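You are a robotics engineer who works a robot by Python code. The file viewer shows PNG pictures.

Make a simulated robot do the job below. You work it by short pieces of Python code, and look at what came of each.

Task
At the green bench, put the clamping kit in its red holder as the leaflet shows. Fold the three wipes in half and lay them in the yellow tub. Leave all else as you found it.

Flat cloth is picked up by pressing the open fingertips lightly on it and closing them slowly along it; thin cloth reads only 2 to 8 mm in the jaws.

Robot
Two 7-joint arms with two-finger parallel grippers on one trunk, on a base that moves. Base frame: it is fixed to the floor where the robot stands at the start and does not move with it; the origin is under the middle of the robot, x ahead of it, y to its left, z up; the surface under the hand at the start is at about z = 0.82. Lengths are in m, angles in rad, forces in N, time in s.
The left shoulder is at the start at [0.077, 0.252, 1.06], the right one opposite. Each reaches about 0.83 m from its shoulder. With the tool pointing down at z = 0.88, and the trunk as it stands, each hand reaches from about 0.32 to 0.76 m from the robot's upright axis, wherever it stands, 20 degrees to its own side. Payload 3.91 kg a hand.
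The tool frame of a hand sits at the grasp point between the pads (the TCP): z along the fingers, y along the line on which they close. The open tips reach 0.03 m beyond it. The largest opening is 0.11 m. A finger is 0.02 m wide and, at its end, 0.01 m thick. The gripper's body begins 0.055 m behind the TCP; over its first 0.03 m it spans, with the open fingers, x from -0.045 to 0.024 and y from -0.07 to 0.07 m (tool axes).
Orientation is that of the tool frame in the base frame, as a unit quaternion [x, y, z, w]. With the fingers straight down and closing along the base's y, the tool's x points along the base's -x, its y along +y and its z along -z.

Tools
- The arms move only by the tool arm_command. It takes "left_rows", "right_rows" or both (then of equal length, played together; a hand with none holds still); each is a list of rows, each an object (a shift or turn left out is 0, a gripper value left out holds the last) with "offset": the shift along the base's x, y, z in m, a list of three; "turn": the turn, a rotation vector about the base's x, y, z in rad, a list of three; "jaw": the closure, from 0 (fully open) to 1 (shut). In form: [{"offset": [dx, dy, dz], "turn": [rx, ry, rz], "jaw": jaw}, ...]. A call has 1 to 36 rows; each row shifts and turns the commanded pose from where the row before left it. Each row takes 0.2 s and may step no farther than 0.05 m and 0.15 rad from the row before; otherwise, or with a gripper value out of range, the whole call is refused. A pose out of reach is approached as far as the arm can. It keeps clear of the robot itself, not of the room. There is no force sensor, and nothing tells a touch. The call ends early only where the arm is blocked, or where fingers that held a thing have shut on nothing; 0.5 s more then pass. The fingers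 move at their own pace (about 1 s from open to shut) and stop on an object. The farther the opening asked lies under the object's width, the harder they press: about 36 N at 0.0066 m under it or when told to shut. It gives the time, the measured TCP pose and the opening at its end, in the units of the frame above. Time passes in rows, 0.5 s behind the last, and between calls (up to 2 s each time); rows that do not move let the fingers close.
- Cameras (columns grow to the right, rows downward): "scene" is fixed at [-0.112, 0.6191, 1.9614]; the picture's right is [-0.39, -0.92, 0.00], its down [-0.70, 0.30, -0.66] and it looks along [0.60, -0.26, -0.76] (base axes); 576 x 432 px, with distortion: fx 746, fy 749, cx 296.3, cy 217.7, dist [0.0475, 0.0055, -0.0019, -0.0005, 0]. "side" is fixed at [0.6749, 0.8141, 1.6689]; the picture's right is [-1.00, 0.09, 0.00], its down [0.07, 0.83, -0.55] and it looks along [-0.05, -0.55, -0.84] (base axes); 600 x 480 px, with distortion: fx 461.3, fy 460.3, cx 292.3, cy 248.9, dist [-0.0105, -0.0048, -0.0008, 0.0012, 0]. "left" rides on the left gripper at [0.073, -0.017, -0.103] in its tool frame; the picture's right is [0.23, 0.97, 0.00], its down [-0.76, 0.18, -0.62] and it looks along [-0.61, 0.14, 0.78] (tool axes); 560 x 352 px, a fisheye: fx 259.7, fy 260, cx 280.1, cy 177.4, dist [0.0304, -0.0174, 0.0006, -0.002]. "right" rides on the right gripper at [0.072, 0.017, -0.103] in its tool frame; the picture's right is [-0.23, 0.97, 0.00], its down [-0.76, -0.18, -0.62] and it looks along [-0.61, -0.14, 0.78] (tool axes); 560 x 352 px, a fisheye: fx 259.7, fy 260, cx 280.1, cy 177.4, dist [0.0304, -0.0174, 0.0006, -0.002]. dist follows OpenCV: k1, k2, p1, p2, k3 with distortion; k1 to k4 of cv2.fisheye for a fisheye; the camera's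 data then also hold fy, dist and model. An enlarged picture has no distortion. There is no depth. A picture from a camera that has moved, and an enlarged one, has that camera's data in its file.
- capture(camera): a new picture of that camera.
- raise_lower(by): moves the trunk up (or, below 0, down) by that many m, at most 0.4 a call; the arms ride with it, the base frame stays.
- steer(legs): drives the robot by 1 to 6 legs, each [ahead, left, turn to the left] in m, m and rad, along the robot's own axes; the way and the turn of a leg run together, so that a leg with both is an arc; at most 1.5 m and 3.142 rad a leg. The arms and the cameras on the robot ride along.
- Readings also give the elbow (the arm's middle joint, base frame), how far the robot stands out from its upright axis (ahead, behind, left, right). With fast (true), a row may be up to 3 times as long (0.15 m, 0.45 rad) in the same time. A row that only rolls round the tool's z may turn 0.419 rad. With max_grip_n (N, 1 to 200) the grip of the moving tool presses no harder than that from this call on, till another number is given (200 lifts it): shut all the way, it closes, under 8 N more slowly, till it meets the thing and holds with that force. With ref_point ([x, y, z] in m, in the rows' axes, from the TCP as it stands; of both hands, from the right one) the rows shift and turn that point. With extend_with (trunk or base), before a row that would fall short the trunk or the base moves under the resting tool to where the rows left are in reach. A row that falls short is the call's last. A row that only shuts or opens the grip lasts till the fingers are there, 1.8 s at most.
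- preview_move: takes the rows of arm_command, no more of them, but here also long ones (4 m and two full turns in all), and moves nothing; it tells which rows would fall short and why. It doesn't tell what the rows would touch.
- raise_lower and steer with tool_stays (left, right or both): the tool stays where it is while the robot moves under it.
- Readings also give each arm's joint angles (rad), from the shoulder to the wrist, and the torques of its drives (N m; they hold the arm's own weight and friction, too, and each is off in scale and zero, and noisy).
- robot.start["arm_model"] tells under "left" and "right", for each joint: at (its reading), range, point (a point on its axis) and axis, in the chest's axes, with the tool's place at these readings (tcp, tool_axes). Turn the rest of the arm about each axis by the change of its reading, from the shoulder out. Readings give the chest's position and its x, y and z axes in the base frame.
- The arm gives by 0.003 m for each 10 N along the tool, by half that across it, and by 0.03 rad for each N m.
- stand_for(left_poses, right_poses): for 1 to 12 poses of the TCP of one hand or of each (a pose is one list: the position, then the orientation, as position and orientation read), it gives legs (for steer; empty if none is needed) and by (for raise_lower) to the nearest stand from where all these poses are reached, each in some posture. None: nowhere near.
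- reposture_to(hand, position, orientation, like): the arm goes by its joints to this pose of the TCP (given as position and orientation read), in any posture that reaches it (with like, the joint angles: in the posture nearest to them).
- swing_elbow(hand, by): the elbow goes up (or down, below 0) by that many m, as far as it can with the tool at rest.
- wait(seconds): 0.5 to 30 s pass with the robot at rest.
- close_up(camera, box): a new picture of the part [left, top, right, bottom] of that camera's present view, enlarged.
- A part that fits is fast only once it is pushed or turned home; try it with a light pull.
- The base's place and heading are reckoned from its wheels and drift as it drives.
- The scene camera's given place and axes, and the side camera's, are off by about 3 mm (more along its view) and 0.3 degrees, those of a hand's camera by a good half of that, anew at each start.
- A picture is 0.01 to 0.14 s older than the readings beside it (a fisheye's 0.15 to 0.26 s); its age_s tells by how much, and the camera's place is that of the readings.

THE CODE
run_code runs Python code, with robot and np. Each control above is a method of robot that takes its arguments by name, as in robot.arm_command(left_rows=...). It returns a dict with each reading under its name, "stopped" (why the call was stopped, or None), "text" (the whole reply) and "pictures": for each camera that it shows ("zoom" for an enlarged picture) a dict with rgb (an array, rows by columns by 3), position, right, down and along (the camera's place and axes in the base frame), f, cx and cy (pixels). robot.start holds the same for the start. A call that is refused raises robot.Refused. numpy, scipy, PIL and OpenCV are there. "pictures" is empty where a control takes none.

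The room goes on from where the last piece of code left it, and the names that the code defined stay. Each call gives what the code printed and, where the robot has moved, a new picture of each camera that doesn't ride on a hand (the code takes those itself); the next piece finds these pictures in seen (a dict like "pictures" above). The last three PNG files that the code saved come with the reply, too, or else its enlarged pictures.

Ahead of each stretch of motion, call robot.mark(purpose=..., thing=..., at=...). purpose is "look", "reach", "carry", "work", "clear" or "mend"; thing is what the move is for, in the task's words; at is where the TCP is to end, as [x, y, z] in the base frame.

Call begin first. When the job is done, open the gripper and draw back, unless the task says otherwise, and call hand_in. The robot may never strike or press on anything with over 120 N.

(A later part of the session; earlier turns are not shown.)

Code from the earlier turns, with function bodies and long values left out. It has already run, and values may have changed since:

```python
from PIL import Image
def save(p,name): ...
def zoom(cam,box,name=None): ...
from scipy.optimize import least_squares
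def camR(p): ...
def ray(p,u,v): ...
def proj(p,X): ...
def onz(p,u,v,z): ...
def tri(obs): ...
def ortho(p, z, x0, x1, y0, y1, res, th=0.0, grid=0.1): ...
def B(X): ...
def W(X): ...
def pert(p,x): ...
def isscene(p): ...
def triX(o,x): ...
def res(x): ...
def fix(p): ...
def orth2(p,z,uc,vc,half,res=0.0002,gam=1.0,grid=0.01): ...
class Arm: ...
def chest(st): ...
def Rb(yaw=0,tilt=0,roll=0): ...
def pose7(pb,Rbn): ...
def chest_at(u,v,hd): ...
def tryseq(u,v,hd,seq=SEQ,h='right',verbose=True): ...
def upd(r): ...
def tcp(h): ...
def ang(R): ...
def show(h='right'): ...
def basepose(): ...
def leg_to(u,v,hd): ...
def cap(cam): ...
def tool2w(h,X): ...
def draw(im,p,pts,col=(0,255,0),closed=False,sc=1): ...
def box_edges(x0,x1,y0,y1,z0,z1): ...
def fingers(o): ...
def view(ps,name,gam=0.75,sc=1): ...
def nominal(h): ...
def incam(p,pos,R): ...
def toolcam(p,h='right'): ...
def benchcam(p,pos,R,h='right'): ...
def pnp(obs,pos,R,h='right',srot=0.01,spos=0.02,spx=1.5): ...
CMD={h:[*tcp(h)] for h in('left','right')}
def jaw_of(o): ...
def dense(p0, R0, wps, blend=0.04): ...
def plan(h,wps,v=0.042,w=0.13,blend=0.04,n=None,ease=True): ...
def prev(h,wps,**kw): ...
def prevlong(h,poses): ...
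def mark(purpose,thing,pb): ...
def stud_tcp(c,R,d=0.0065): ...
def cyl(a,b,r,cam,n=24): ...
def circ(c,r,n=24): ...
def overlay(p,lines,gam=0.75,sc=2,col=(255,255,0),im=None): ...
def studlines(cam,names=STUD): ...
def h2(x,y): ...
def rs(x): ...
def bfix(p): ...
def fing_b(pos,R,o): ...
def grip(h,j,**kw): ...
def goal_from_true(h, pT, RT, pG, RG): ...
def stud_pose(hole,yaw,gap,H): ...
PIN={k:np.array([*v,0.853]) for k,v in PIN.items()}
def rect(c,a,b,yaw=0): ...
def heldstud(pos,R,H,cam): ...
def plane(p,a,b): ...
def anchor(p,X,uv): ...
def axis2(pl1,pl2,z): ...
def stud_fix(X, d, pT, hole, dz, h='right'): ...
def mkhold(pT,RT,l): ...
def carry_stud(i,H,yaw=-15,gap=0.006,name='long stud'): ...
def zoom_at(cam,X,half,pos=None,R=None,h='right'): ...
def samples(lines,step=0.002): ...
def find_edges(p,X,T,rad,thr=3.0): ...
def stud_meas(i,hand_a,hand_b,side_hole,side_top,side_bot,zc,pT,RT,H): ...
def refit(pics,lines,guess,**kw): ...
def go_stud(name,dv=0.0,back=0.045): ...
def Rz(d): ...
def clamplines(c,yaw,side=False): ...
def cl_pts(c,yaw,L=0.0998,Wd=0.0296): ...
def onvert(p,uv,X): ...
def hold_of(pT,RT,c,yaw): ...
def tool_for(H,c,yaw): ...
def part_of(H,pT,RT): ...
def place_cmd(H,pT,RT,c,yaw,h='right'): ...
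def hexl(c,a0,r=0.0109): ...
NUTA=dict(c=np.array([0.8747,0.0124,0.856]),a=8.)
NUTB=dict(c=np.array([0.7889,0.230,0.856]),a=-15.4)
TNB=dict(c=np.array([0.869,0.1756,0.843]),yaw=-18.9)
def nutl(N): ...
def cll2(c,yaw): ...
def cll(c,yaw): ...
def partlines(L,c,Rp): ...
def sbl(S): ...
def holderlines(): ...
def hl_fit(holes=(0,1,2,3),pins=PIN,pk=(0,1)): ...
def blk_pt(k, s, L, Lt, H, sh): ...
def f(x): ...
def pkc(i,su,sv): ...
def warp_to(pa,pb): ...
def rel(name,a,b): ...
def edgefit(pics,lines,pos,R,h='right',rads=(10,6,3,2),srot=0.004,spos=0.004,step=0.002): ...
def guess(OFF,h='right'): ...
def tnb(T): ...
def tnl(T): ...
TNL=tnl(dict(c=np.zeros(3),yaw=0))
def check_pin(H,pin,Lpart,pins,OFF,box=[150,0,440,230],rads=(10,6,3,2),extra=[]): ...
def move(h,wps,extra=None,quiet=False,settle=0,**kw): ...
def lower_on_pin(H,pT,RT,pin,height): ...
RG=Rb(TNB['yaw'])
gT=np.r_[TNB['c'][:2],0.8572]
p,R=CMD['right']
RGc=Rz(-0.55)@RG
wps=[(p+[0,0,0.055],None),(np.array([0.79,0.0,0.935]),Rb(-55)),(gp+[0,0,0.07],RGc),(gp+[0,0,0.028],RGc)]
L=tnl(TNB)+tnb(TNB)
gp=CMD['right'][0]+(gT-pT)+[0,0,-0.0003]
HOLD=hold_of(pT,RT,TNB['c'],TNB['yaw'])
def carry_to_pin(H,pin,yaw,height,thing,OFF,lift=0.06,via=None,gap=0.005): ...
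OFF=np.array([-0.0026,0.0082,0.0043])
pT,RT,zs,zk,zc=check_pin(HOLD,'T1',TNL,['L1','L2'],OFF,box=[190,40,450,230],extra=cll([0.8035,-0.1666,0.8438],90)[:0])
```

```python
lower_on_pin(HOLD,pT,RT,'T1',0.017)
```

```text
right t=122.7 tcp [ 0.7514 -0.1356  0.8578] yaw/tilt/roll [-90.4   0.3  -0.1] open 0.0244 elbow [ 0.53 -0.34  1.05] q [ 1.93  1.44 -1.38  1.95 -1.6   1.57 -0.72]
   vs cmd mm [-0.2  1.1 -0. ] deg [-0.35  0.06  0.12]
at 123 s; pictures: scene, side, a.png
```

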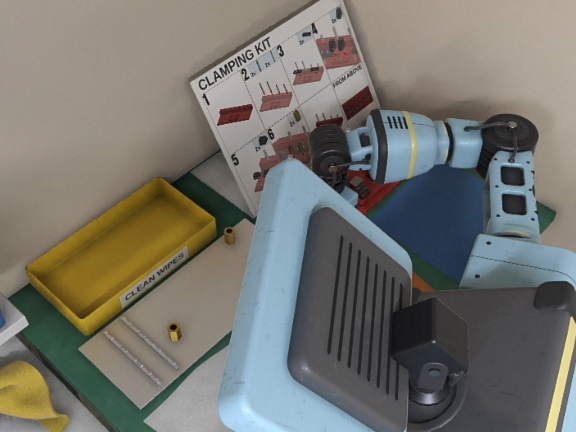

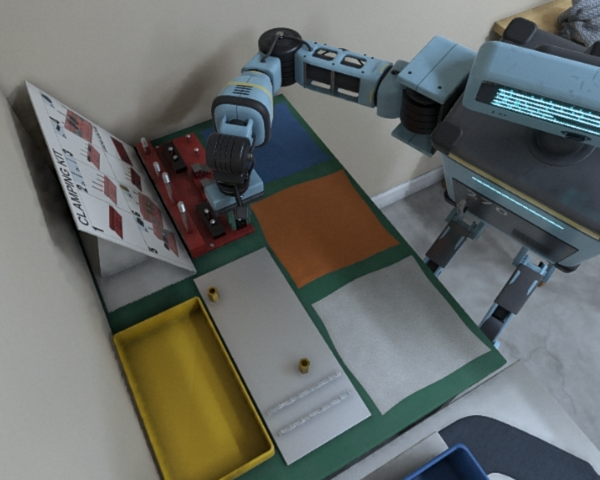

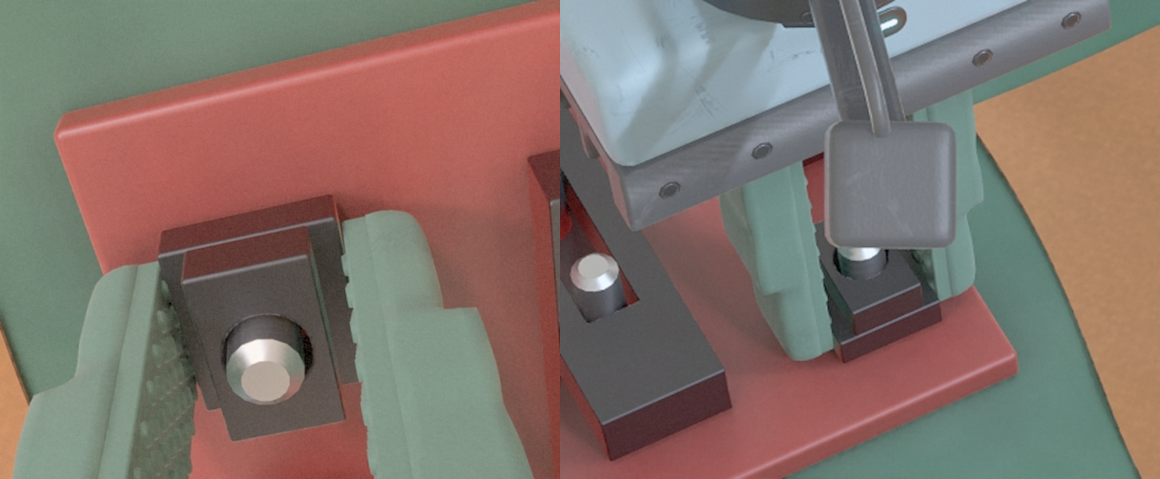

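```python
mark('clear','T-nut',CMD['right'][0]+[0,0,0.05])
grip('right',jaw_of(0.034))
def nutb(N): return [hexl(N['c']-[0,0,0.030],N['a'])]
def go_nut(N,yaw,OFF,via=None):
    RG=Rb(yaw,20); gT=np.r_[N['c'][:2],0.844]-RG[:,2]*0.022; gp=gT-OFF; p,R=CMD['right']; RGc=Rz(-0.55)@RG
    wps=[(p+[0,0,0.06],None)]+(via or [])+[(gp+[0,0,0.07],RGc),(gp+[0,0,0.030],RGc)]; bl=[0.03]+[0.08]*len(via or [])+[0.03]
    prev('right',wps,blend=bl)
    mark('reach','brass coupling nut',gp); move('right',wps,blend=bl,settle=2)
    zs=zoom('right',[150,20,420,230]); zk=zoom('right',[225,70,335,180]); L=nutl(N)
    pT,RT=edgefit([zs,zk],L,*guess(OFF),rads=(24,14,8,4,2),srot=0.002,spos=0.002,step=0.001)
    print(pT,ang(RT),'OFF',pT-CMD['right'][0],'to go',(gT-pT)*1000)
    Image.fromarray(np.hstack([overlay(benchcam(zs,pT,RT),L,sc=1),overlay(benchcam(zk,pT,RT),L+nutb(N),sc=1,gam=0.7)])).save('a.png')
    return gT,RG,pT,RT
gT,RG,pT,RT=go_nut(NUTB,-75.4,np.array([-0.004,0.0068,0.004]))
```

```text
right t=123.3 tcp [ 0.7513 -0.1356  0.8578] yaw/tilt/roll [-90.4   0.3  -0.1] open 0.0345 elbow [ 0.53 -0.35  1.05] q [ 1.93  1.44 -1.38  1.95 -1.6   1.57 -0.72]
13 rows: every row is in reach
right t=126.4 tcp [0.7906 0.2307 0.8902] yaw/tilt/roll [-75.9  20.2  -0.2] open 0.0345 elbow [0.67 0.   1.11] q [ 2.29  0.22 -1.81  1.25 -1.52  1.74 -0.49]
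   vs cmd mm [-0.4  0.2 -0.5] deg [-0.24  0.15  0.03]
edgefit d [ 0.3  -1.69 -0.25] rot [ 0.    0.   -0.01] n 168 inl 165 med 0.27
[0.7869 0.2358 0.8939] [-75.3  20.2  -0.2] OFF [-0.0041  0.0053  0.0033] to go [  0.0963   1.4696 -29.2738]
at 126 s; pictures: scene, side, a.png
```

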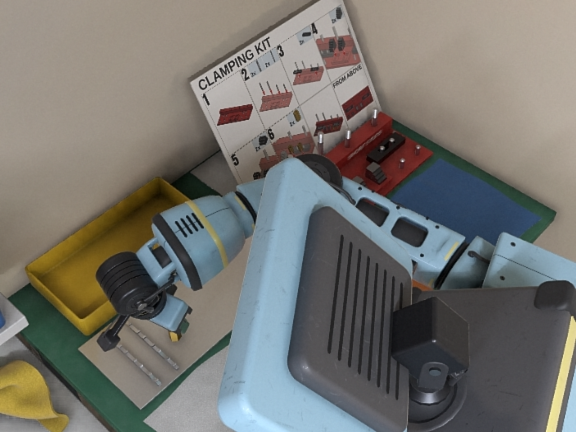

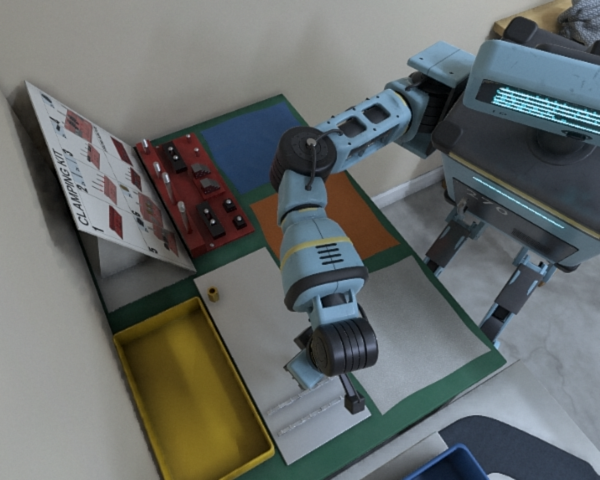

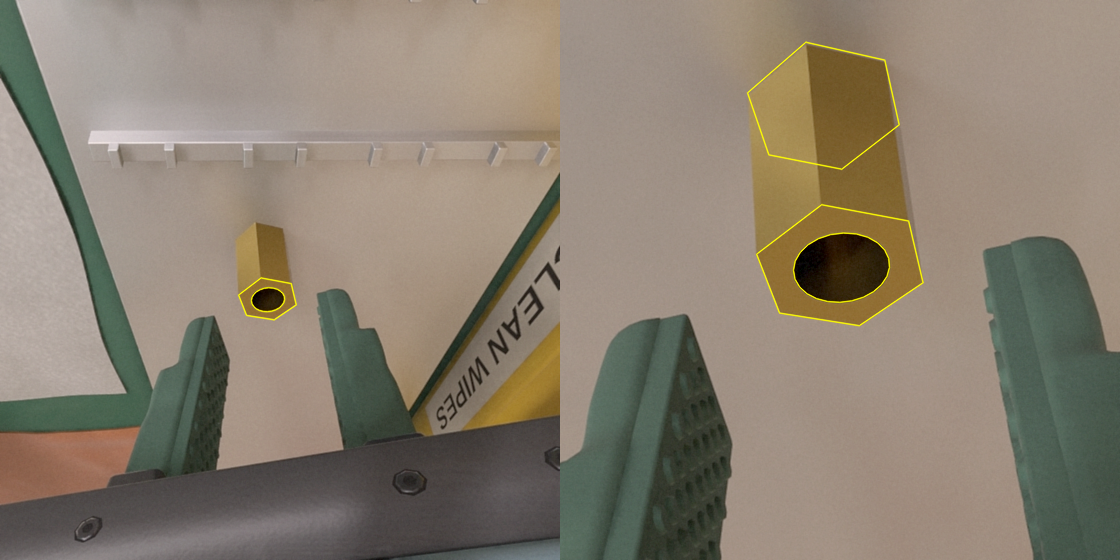

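```python
def take_nut(N,gT,RG,pT,RT,yaw):
    move('right',[(CMD['right'][0]+(gT-pT),None)],v=0.014); grip('right',1.0)
    zs=zoom('right',[150,20,420,230]); zk=zoom('right',[235,90,335,190]); L=nutl(N)
    p2,R2=edgefit([zs,zk],L,gT,RG,rads=(14,8,4,2),srot=0.002,spos=0.002,step=0.001)
    H=hold_of(p2,R2,N['c'],yaw); print(p2,ang(R2),H)
    Image.fromarray(overlay(benchcam(zk,p2,R2),L+nutb(N),gam=0.7,sc=1)).save('a.png'); return H
HOLD=take_nut(NUTB,gT,RG,pT,RT,-75.4)
pG,RG=tool_for(HOLD,PIN['N2']+[0,0,0.035],-60)
prevlong('right',[(CMD['right'][0]+[0,0,0.07],CMD['right'][1]),(pG+[0,0,0.03],RG),(pG-[0,0.008,0.03],RG)])
```

```text
right t=127.7 tcp [0.7899 0.2328 0.8607] yaw/tilt/roll [-76.   20.1  -0.2] open 0.0345 elbow [0.68 0.01 1.09] q [ 2.24  0.21 -1.83  1.24 -1.55  1.7  -0.48]
   vs cmd mm [-1.2  0.8 -0.7] deg [-0.14  0.2  -0.09]
right t=128.2 tcp [0.7899 0.2328 0.8607] yaw/tilt/roll [-76.   20.1  -0.2] open 0.0183 elbow [0.68 0.01 1.09] q [ 2.24  0.21 -1.83  1.24 -1.55  1.7  -0.48]
edgefit d [-0.11  0.57 -0.12] rot [-0.    0.02 -0.01] n 160 inl 140 med 0.29
[0.7869 0.2379 0.8646] [-75.4  20.   -0. ] {'p': array([-0.0047, -0.    ,  0.0108]), 'R': array([[-0.9397,  0.    , -0.342 ],
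       [ 0.0001,  1.    , -0.0003],
       [ 0.342 , -0.0003, -0.9397]])}
every row is in reach
at 128 s; pictures: scene, side, a.png
```

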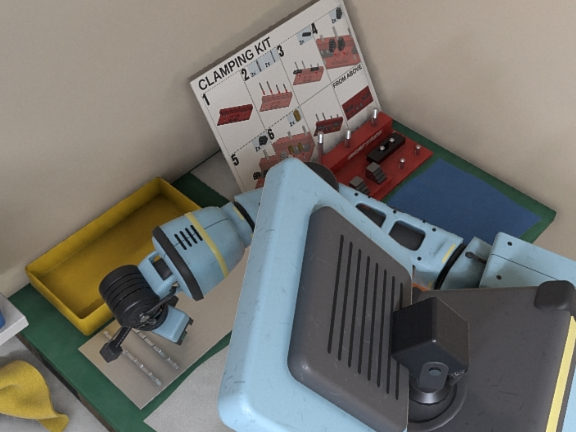

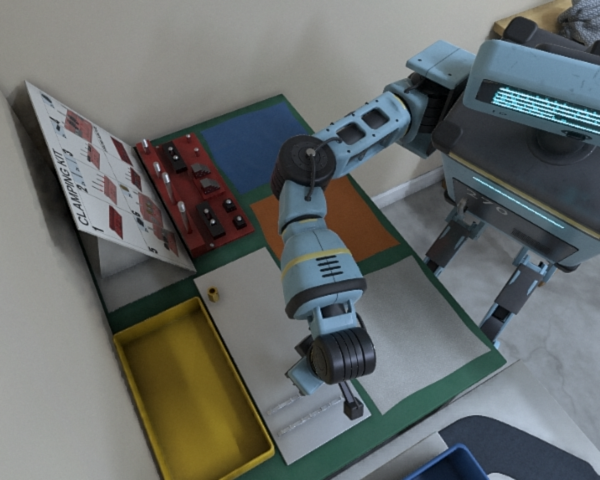

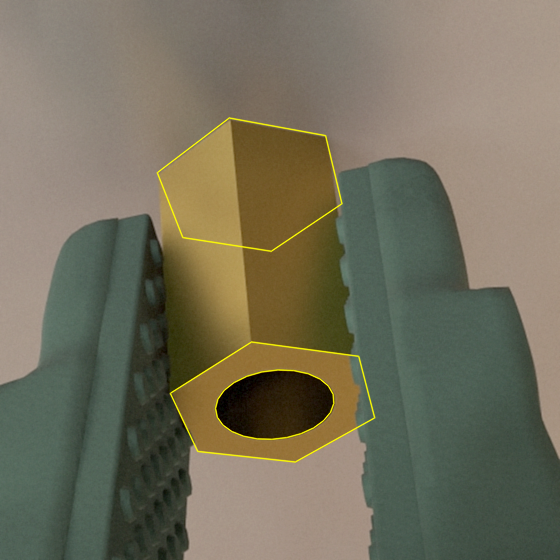

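```python
OFF=np.array([-0.0008,0.0085,0.0040])
carry_to_pin(HOLD,'N2',-60,0.030,'brass coupling nut',OFF,lift=0.065)
NL=nutl(dict(c=np.zeros(3),a=0))
pT,RT,zs,zk,zc=check_pin(HOLD,'N2',NL,['N1','R1','R2'],OFF,box=[200,0,470,230])
```

```text
[ 0.7446 -0.4216  0.8966] [-60.  20.  -0.]
every row is in reach
right t=132.7 tcp [ 0.7444 -0.4298  0.8913] yaw/tilt/roll [-60.7  20.1  -0.4] open 0.018 elbow [ 0.41 -0.39  1.03] q [ 2.47  1.83 -1.78  1.65 -1.98  1.57 -1.95]
   vs cmd mm [-1.   0.3 -1.3] deg [-0.3   0.24 -0.35]
edgefit d [ 0.81  0.46 -0.13] rot [ 0.12 -0.08 -0.03] n 315 inl 204 med 0.62
part-pin mm [-0.2134  0.6972 33.6338] [-60.3295  -0.0748  -0.2274] OFF [-0.0009  0.0092  0.0026]
at 133 s; pictures: scene, side, a.png, b.png
```

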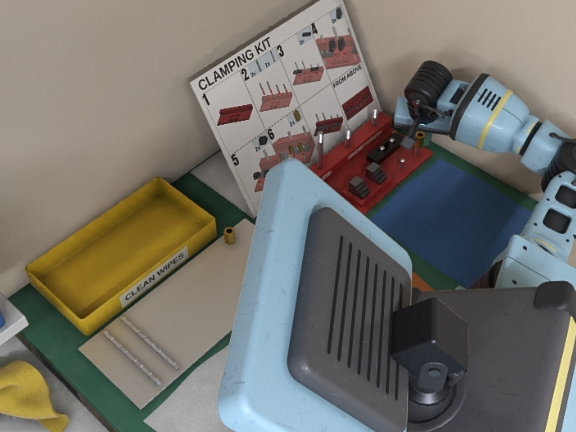

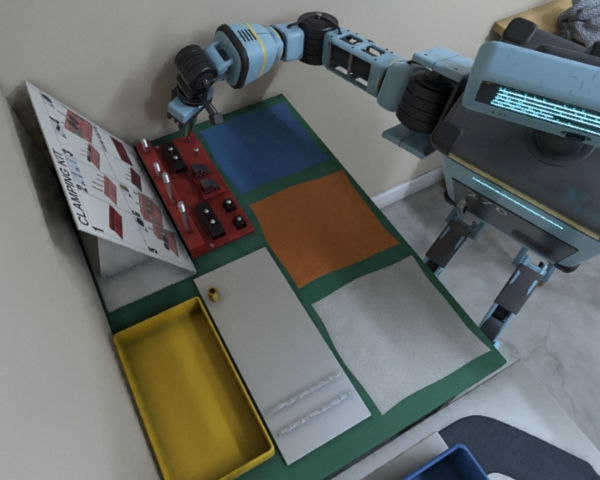

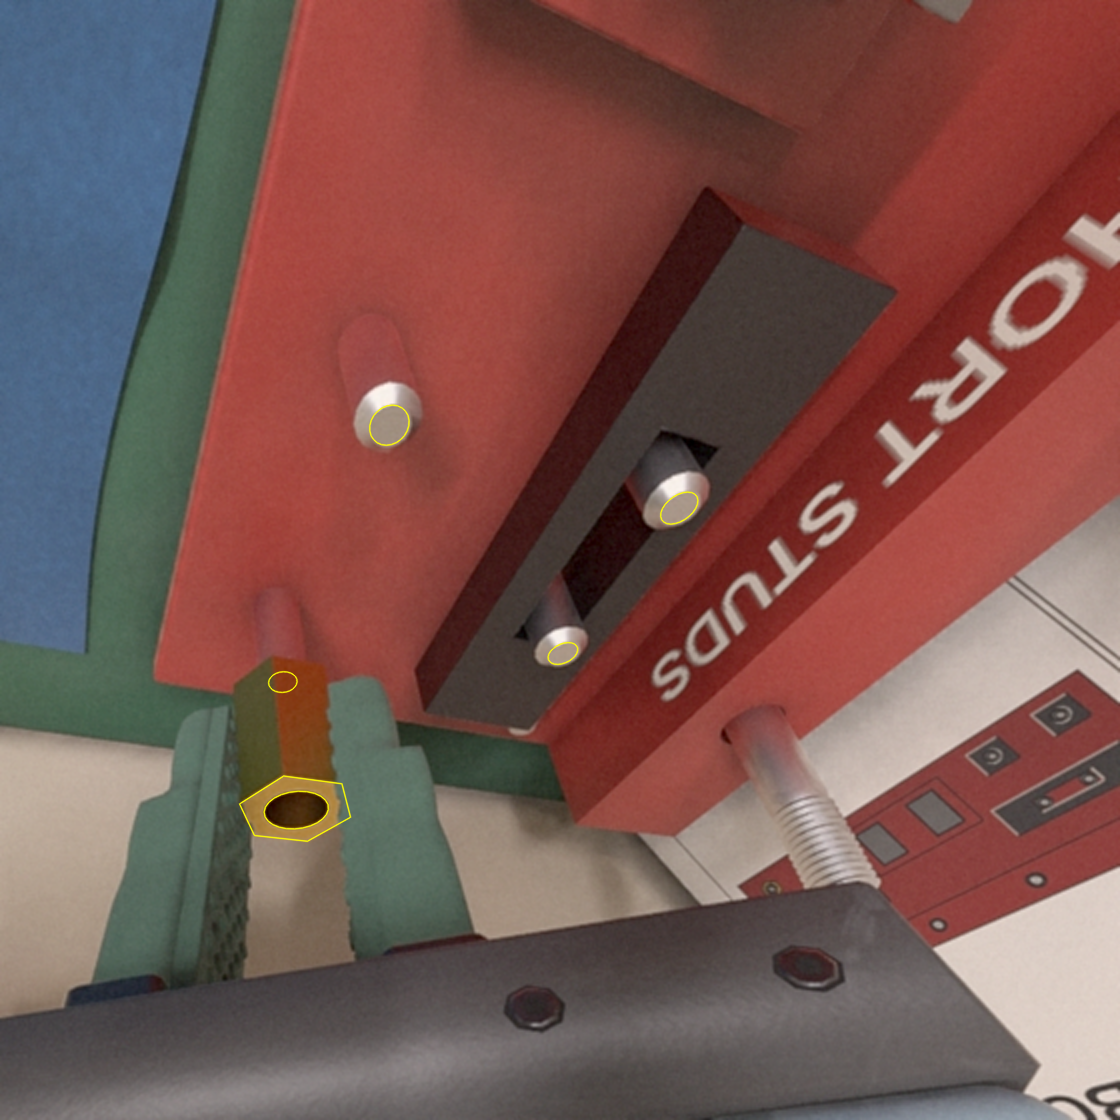

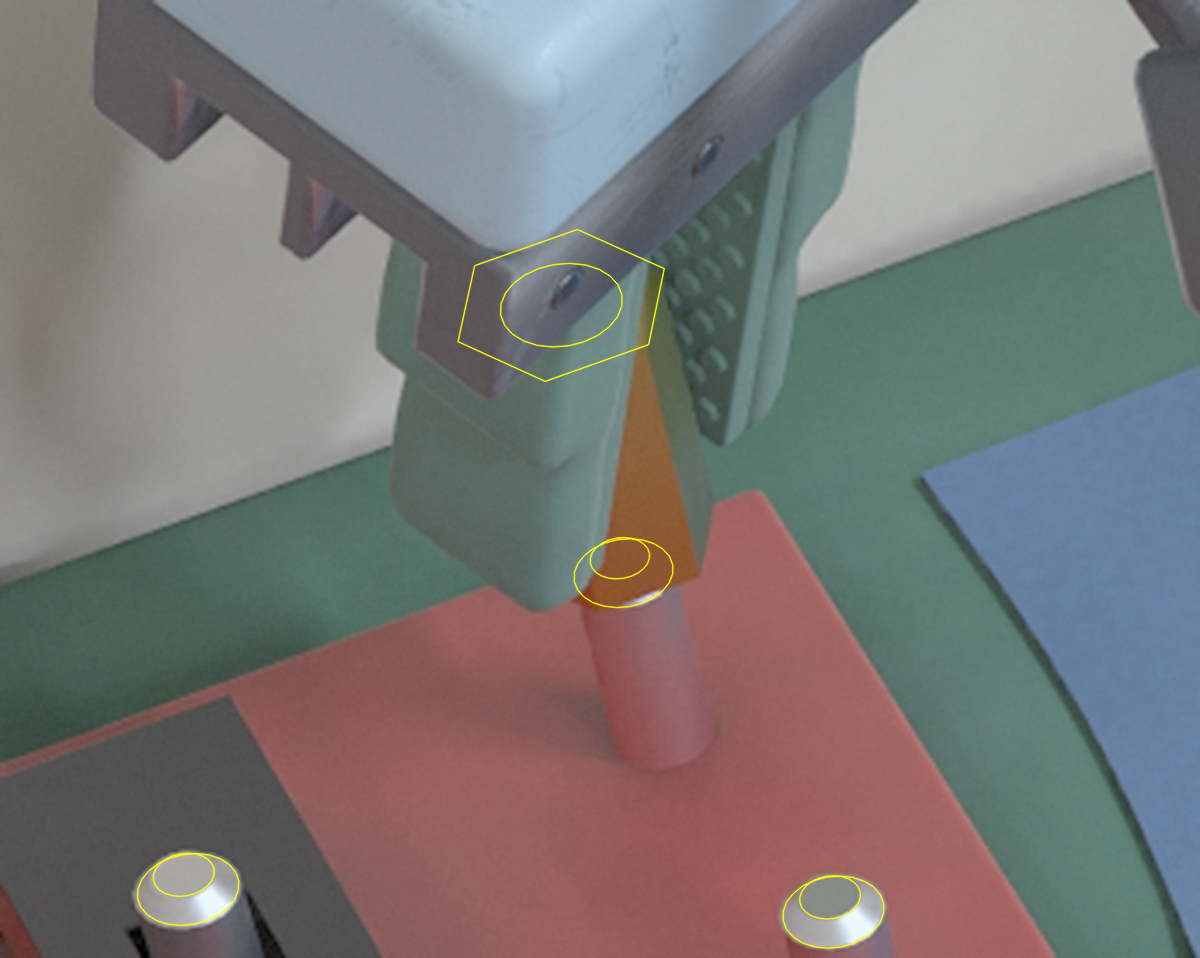

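```python
lower_on_pin(HOLD,pT,RT,'N2',0.030)
zsc=zoom_at('scene',PIN['N2'],30); save(zsc,'b.png')
```

```text
right t=134.2 tcp [ 0.7444 -0.43    0.8648] yaw/tilt/roll [-60.8  20.1  -0.4] open 0.018 elbow [ 0.41 -0.39  1.03] q [ 2.43  1.84 -1.83  1.65 -1.98  1.49 -1.92]
   vs cmd mm [-1.2  0.8 -0.3] deg [-0.28  0.23 -0.46]
at 134 s; pictures: scene, side, a.png, b.png
```

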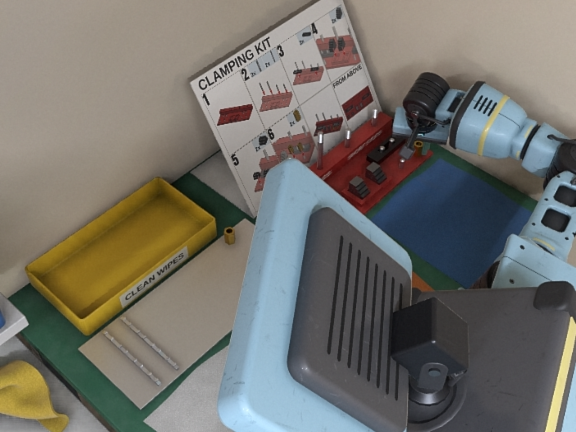

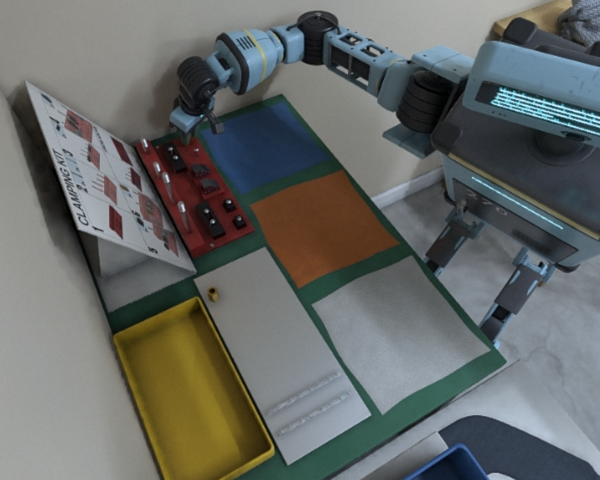

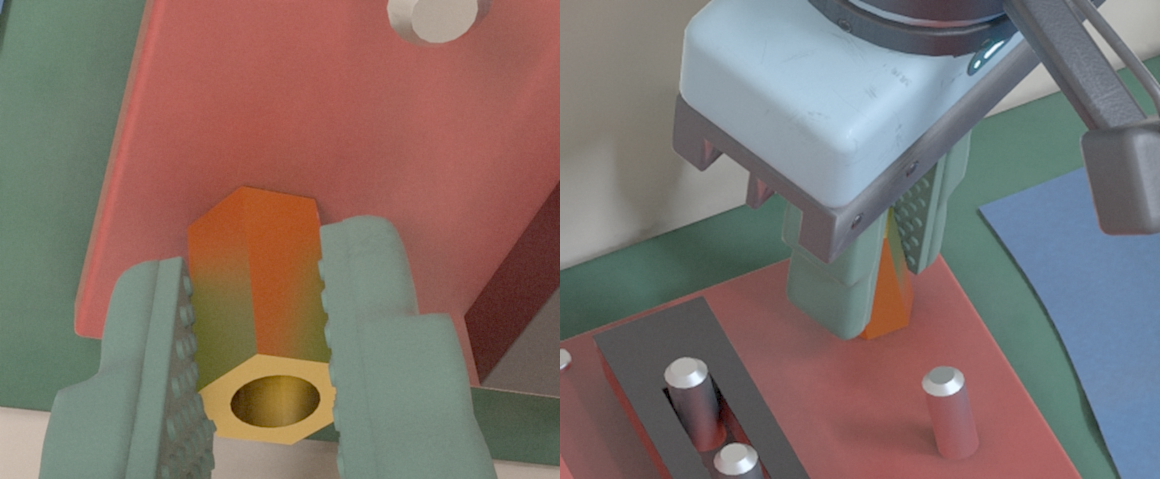

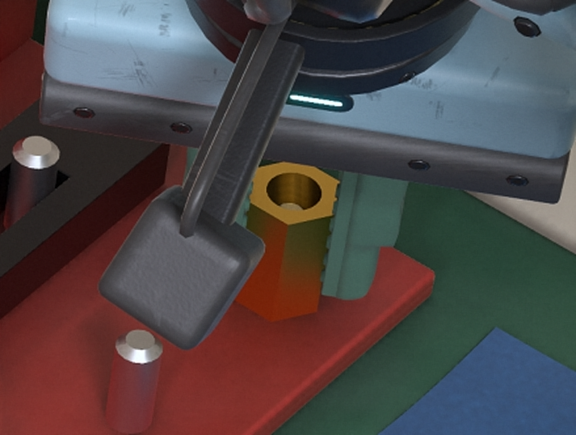

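```python
mark('clear','brass coupling nut',CMD['right'][0]+[0,0,0.05])
grip('right',jaw_of(0.031))
gT,RG,pT,RT=go_nut(NUTA,8.0,np.array([-0.003,0.0068,0.0035]),via=[(np.array([0.76,-0.12,0.935]),Rb(-18,20))])
```

```text
right t=134.8 tcp [ 0.7447 -0.43    0.8638] yaw/tilt/roll [-60.2  20.3  -0.4] open 0.031 elbow [ 0.41 -0.39  1.04] q [ 2.43  1.84 -1.83  1.65 -1.98  1.48 -1.93]
16 rows: every row is in reach
right t=138.5 tcp [0.8691 0.0065 0.8898] yaw/tilt/roll [ 7.6 20.  -0.3] open 0.031 elbow [ 0.62 -0.25  1.09] q [ 2.33  1.02 -1.81  1.74 -1.77  1.28 -2.18]
   vs cmd mm [-1.1  1.9 -1.4] deg [-0.29 -0.07 -0.  ]
edgefit d [ 1.42  0.39 -0.82] rot [-0.    0.01  0.  ] n 168 inl 165 med 0.18
[0.8676 0.0136 0.8925] [ 8.1 20.  -0.3] OFF [-0.0027  0.0091  0.0013] to go [ -0.3013  -2.2948 -27.8104]
at 139 s; pictures: scene, side, a.png
```

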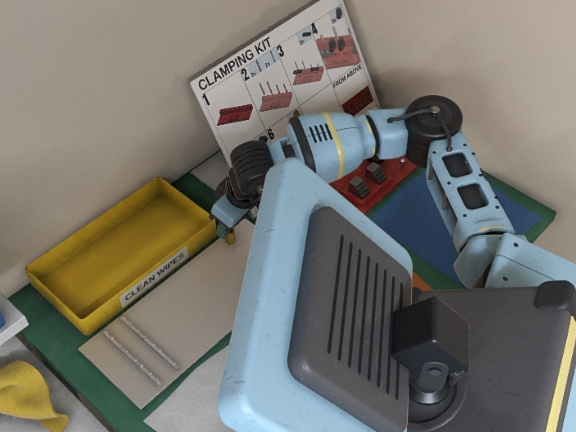

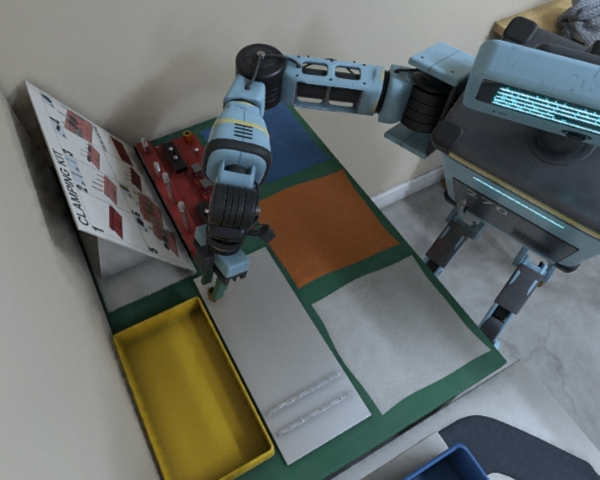

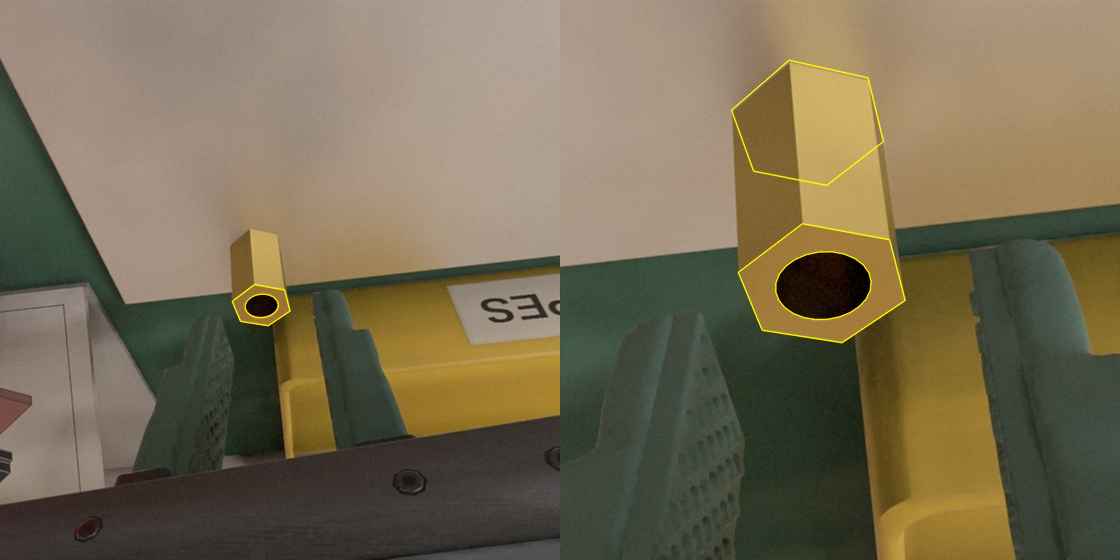

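```python
HOLD=take_nut(NUTA,gT,RG,pT,RT,8.0)
OFF=np.array([-0.0018,0.0095,0.0025])
carry_to_pin(HOLD,'N1',-60,0.030,'brass coupling nut',OFF,lift=0.065,via=[(np.array([0.76,-0.12,0.935]),Rb(-22,20))])
pT,RT,zs,zk,zc=check_pin(HOLD,'N1',NL,['R1','R2'],OFF,box=[200,0,470,230],extra=[circ(PIN['N2']+[0,0,0.0062],0.006)][:0])
```

```text
right t=139.7 tcp [0.8684 0.0036 0.8623] yaw/tilt/roll [ 7.6 20.  -0.3] open 0.031 elbow [ 0.62 -0.25  1.08] q [ 2.28  1.02 -1.83  1.74 -1.81  1.23 -2.16]
   vs cmd mm [-1.5  1.3 -1.1] deg [-0.29 -0.07 -0.  ]
right t=140.3 tcp [0.8682 0.0037 0.862 ] yaw/tilt/roll [ 7.6 20.  -0.3] open 0.018 elbow [ 0.62 -0.25  1.08] q [ 2.28  1.02 -1.83  1.74 -1.81  1.23 -2.16]
edgefit d [-0.89 -0.22  0.87] rot [-0.03  0.    0.01] n 145 inl 138 med 0.21
[0.8664 0.0111 0.8655] [ 8. 20. -0.] {'p': array([-0.0047,  0.0001,  0.0119]), 'R': array([[-0.9397, -0.0003, -0.3419],
       [-0.0001,  1.    , -0.0005],
       [ 0.3419, -0.0004, -0.9397]])}
[ 0.7443 -0.3663  0.8975] [-60.  20.  -0.]
every row is in reach
right t=143.6 tcp [ 0.7441 -0.3747  0.8933] yaw/tilt/roll [-60.5  20.3  -0.1] open 0.018 elbow [ 0.41 -0.39  1.03] q [ 2.5   1.82 -1.82  1.81 -1.98  1.63 -1.79]
   vs cmd mm [-2.   1.1 -1.7] deg [-0.31 -0.06 -0.1 ]
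edgefit d [0.45 0.43 3.6 ] rot [ 0.16 -0.05 -0.1 ] n 283 inl 217 med 0.41
part-pin mm [-1.5631  1.5459 36.8809] [-60.1512  -0.1837   0.0231] OFF [-0.0034  0.0111  0.0044]
at 144 s; pictures: scene, side, a.png, b.png
```

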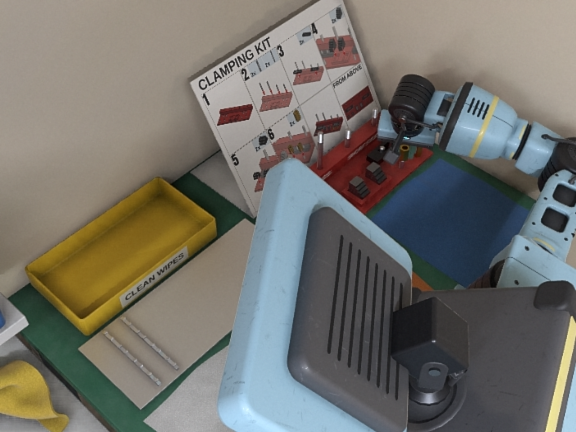

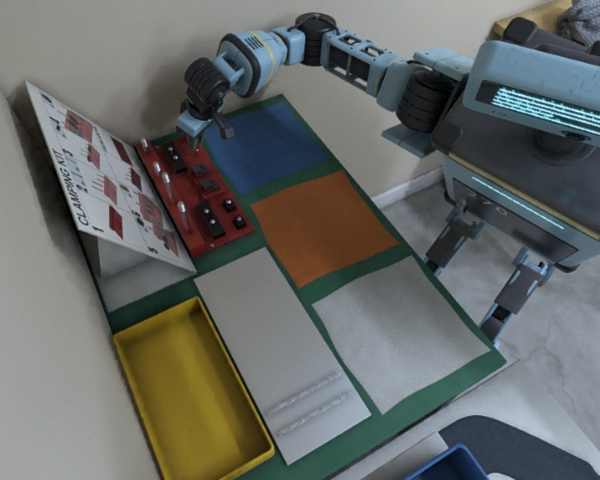

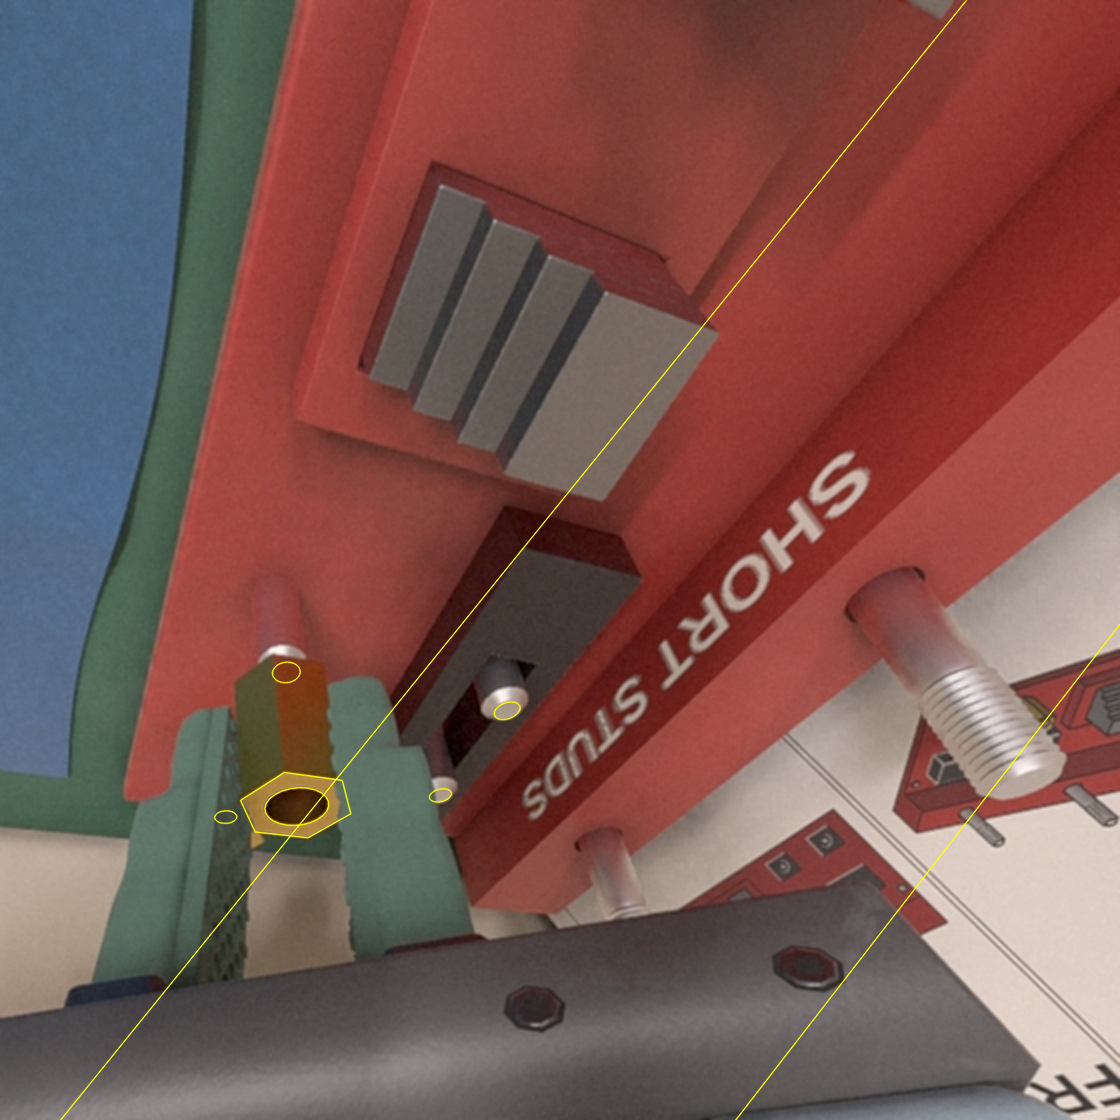

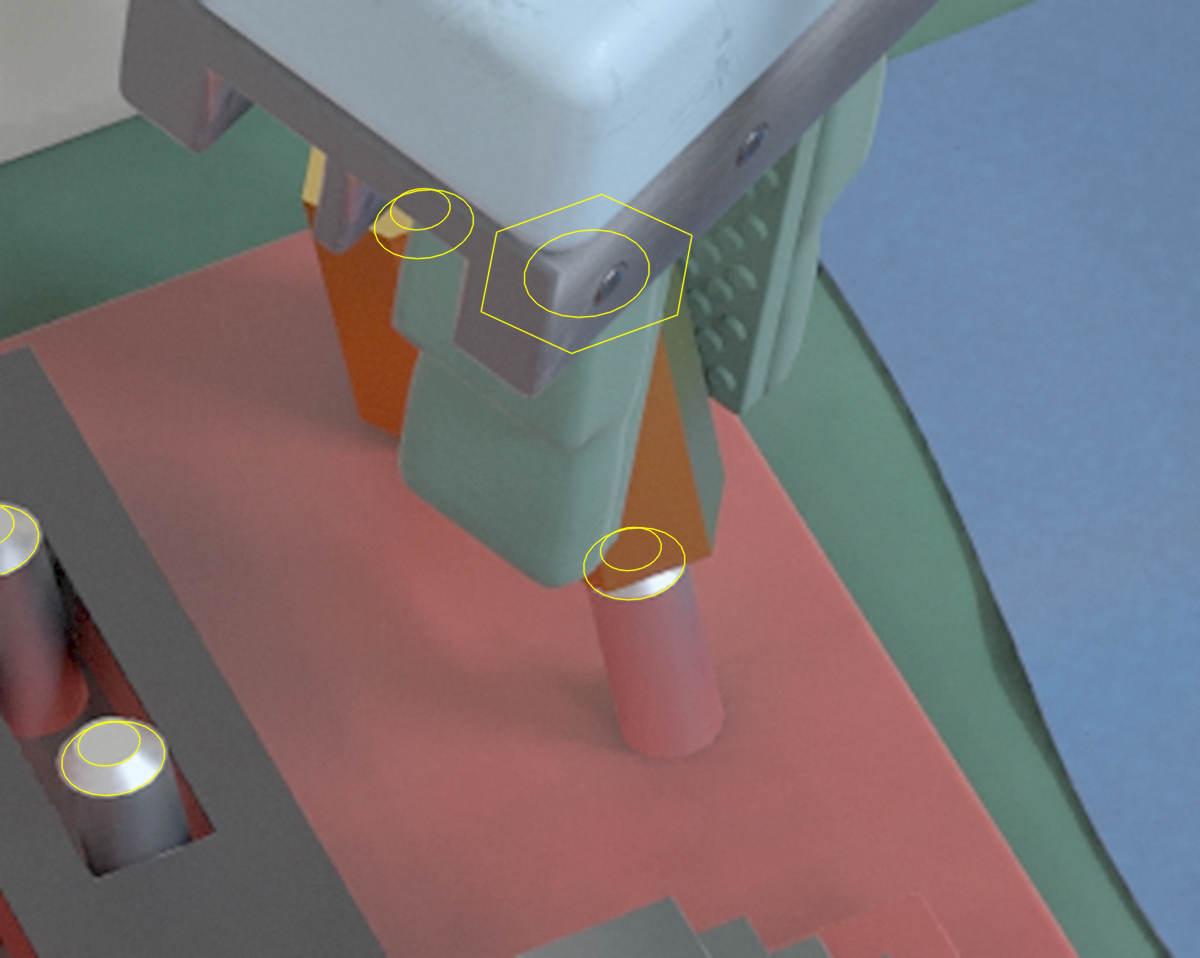

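```python
zsc=zoom_at('scene',PIN['N1']+[0,0,0.01],22)
c,Rp=part_of(HOLD,pT,RT); NB=NL+nutb(dict(c=np.zeros(3),a=0))
Image.fromarray(overlay(bfix(zsc),holderlines()+partlines(NB,c,Rp),gam=0.55)).save('a.png')
Image.fromarray(overlay(bfix(zc),holderlines()+partlines(NB,c,Rp),gam=0.55)).save('b.png')
```

```text
at 144 s; pictures: a.png, b.png
```

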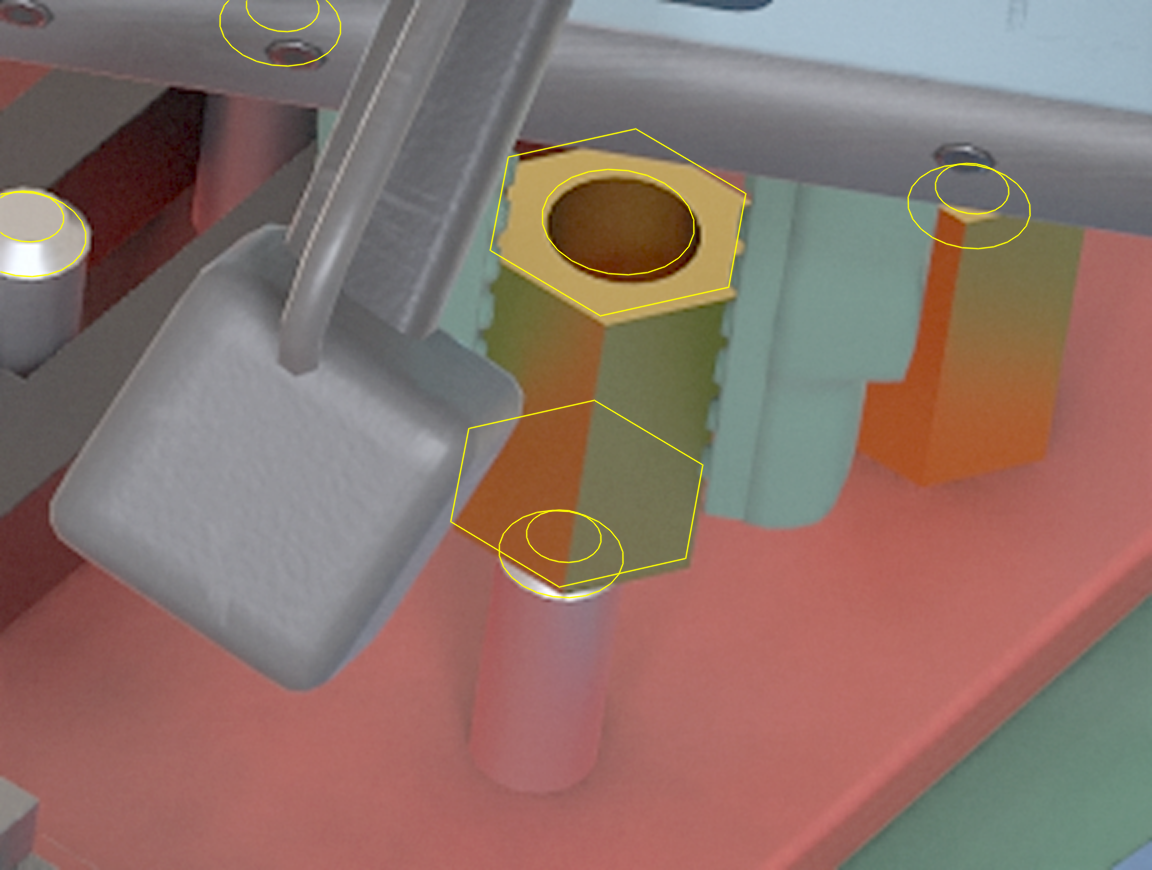

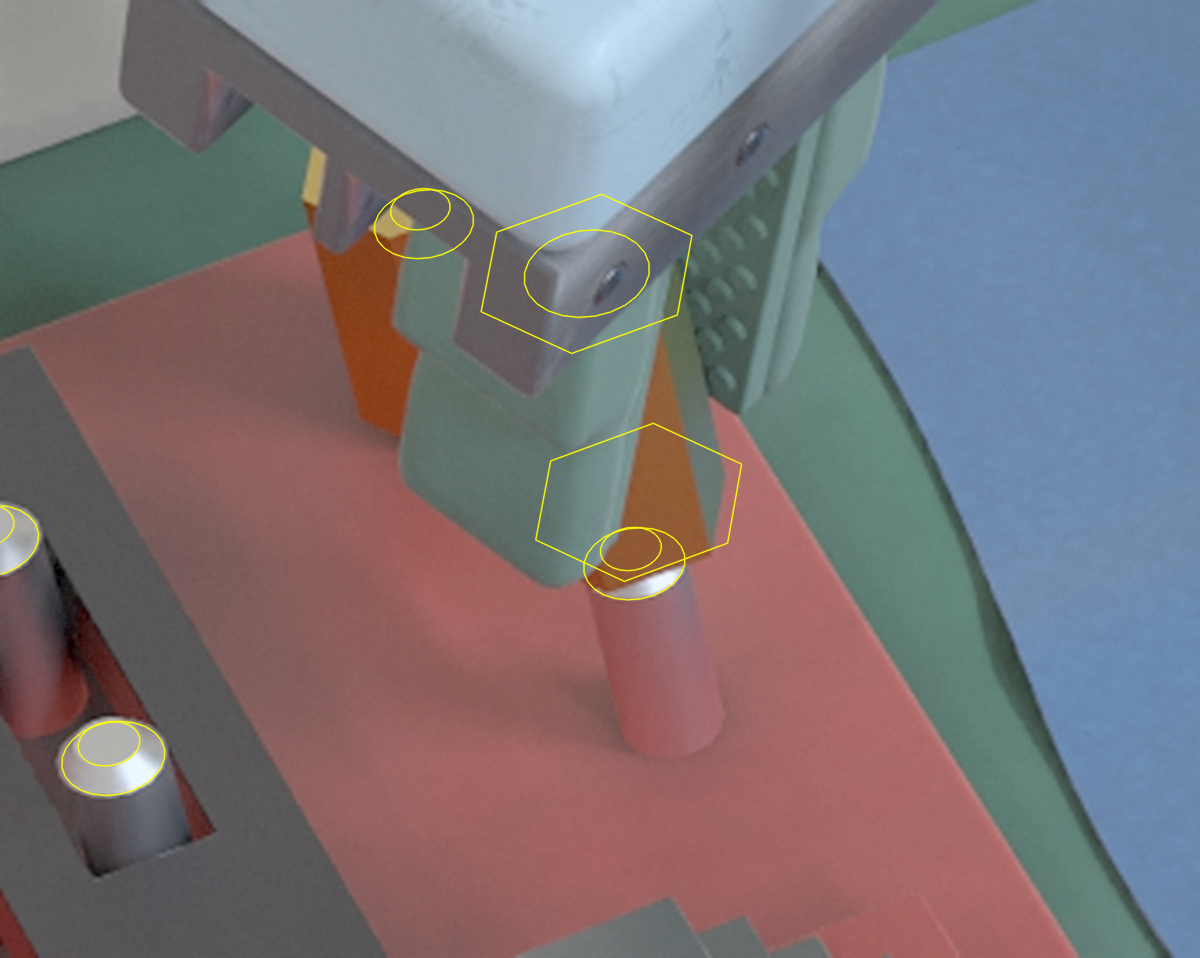

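```python
hx=partlines(nutb(dict(c=np.zeros(3),a=0)),c,Rp)[0]
def nearest(p,q): return hx[np.argmin(np.linalg.norm(proj(p,hx)-h2(*q),axis=1))]
ob=[(bfix(zc),nearest(bfix(zc),(728,543)),(711,554)),(bfix(zsc),nearest(bfix(zsc),(560,587)),(564,594)),(bfix(zsc),c,(624,230))]
s=least_squares(lambda x:np.concatenate([proj(p,X+x)[0]-h2(*q) for p,X,q in ob]),np.zeros(3),x_scale=.001); print(s.x*1000,s.fun,(c+s.x-PIN['N1'])*1000)
assert np.abs(s.x).max()<0.004
lower_on_pin(HOLD,pT+s.x*0.8,RT,'N1',0.030)
zsc=zoom_at('scene',PIN['N1'],30); save(zsc,'b.png')
```

```text
[ 1.0877 -2.8579 -3.5922] [ 0.2599  0.4974  0.4119 -0.2305 -0.2233 -0.1987] [-0.4753 -1.3119 33.2886]
right t=145.1 tcp [ 0.7452 -0.3739  0.8665] yaw/tilt/roll [-60.4  20.3  -0.2] open 0.018 elbow [ 0.41 -0.39  1.04] q [ 2.45  1.81 -1.86  1.8  -1.99  1.54 -1.76]
   vs cmd mm [-1.6  1.2 -0.7] deg [-0.31 -0.03  0.04]
at 145 s; pictures: scene, side, a.png, b.png
```

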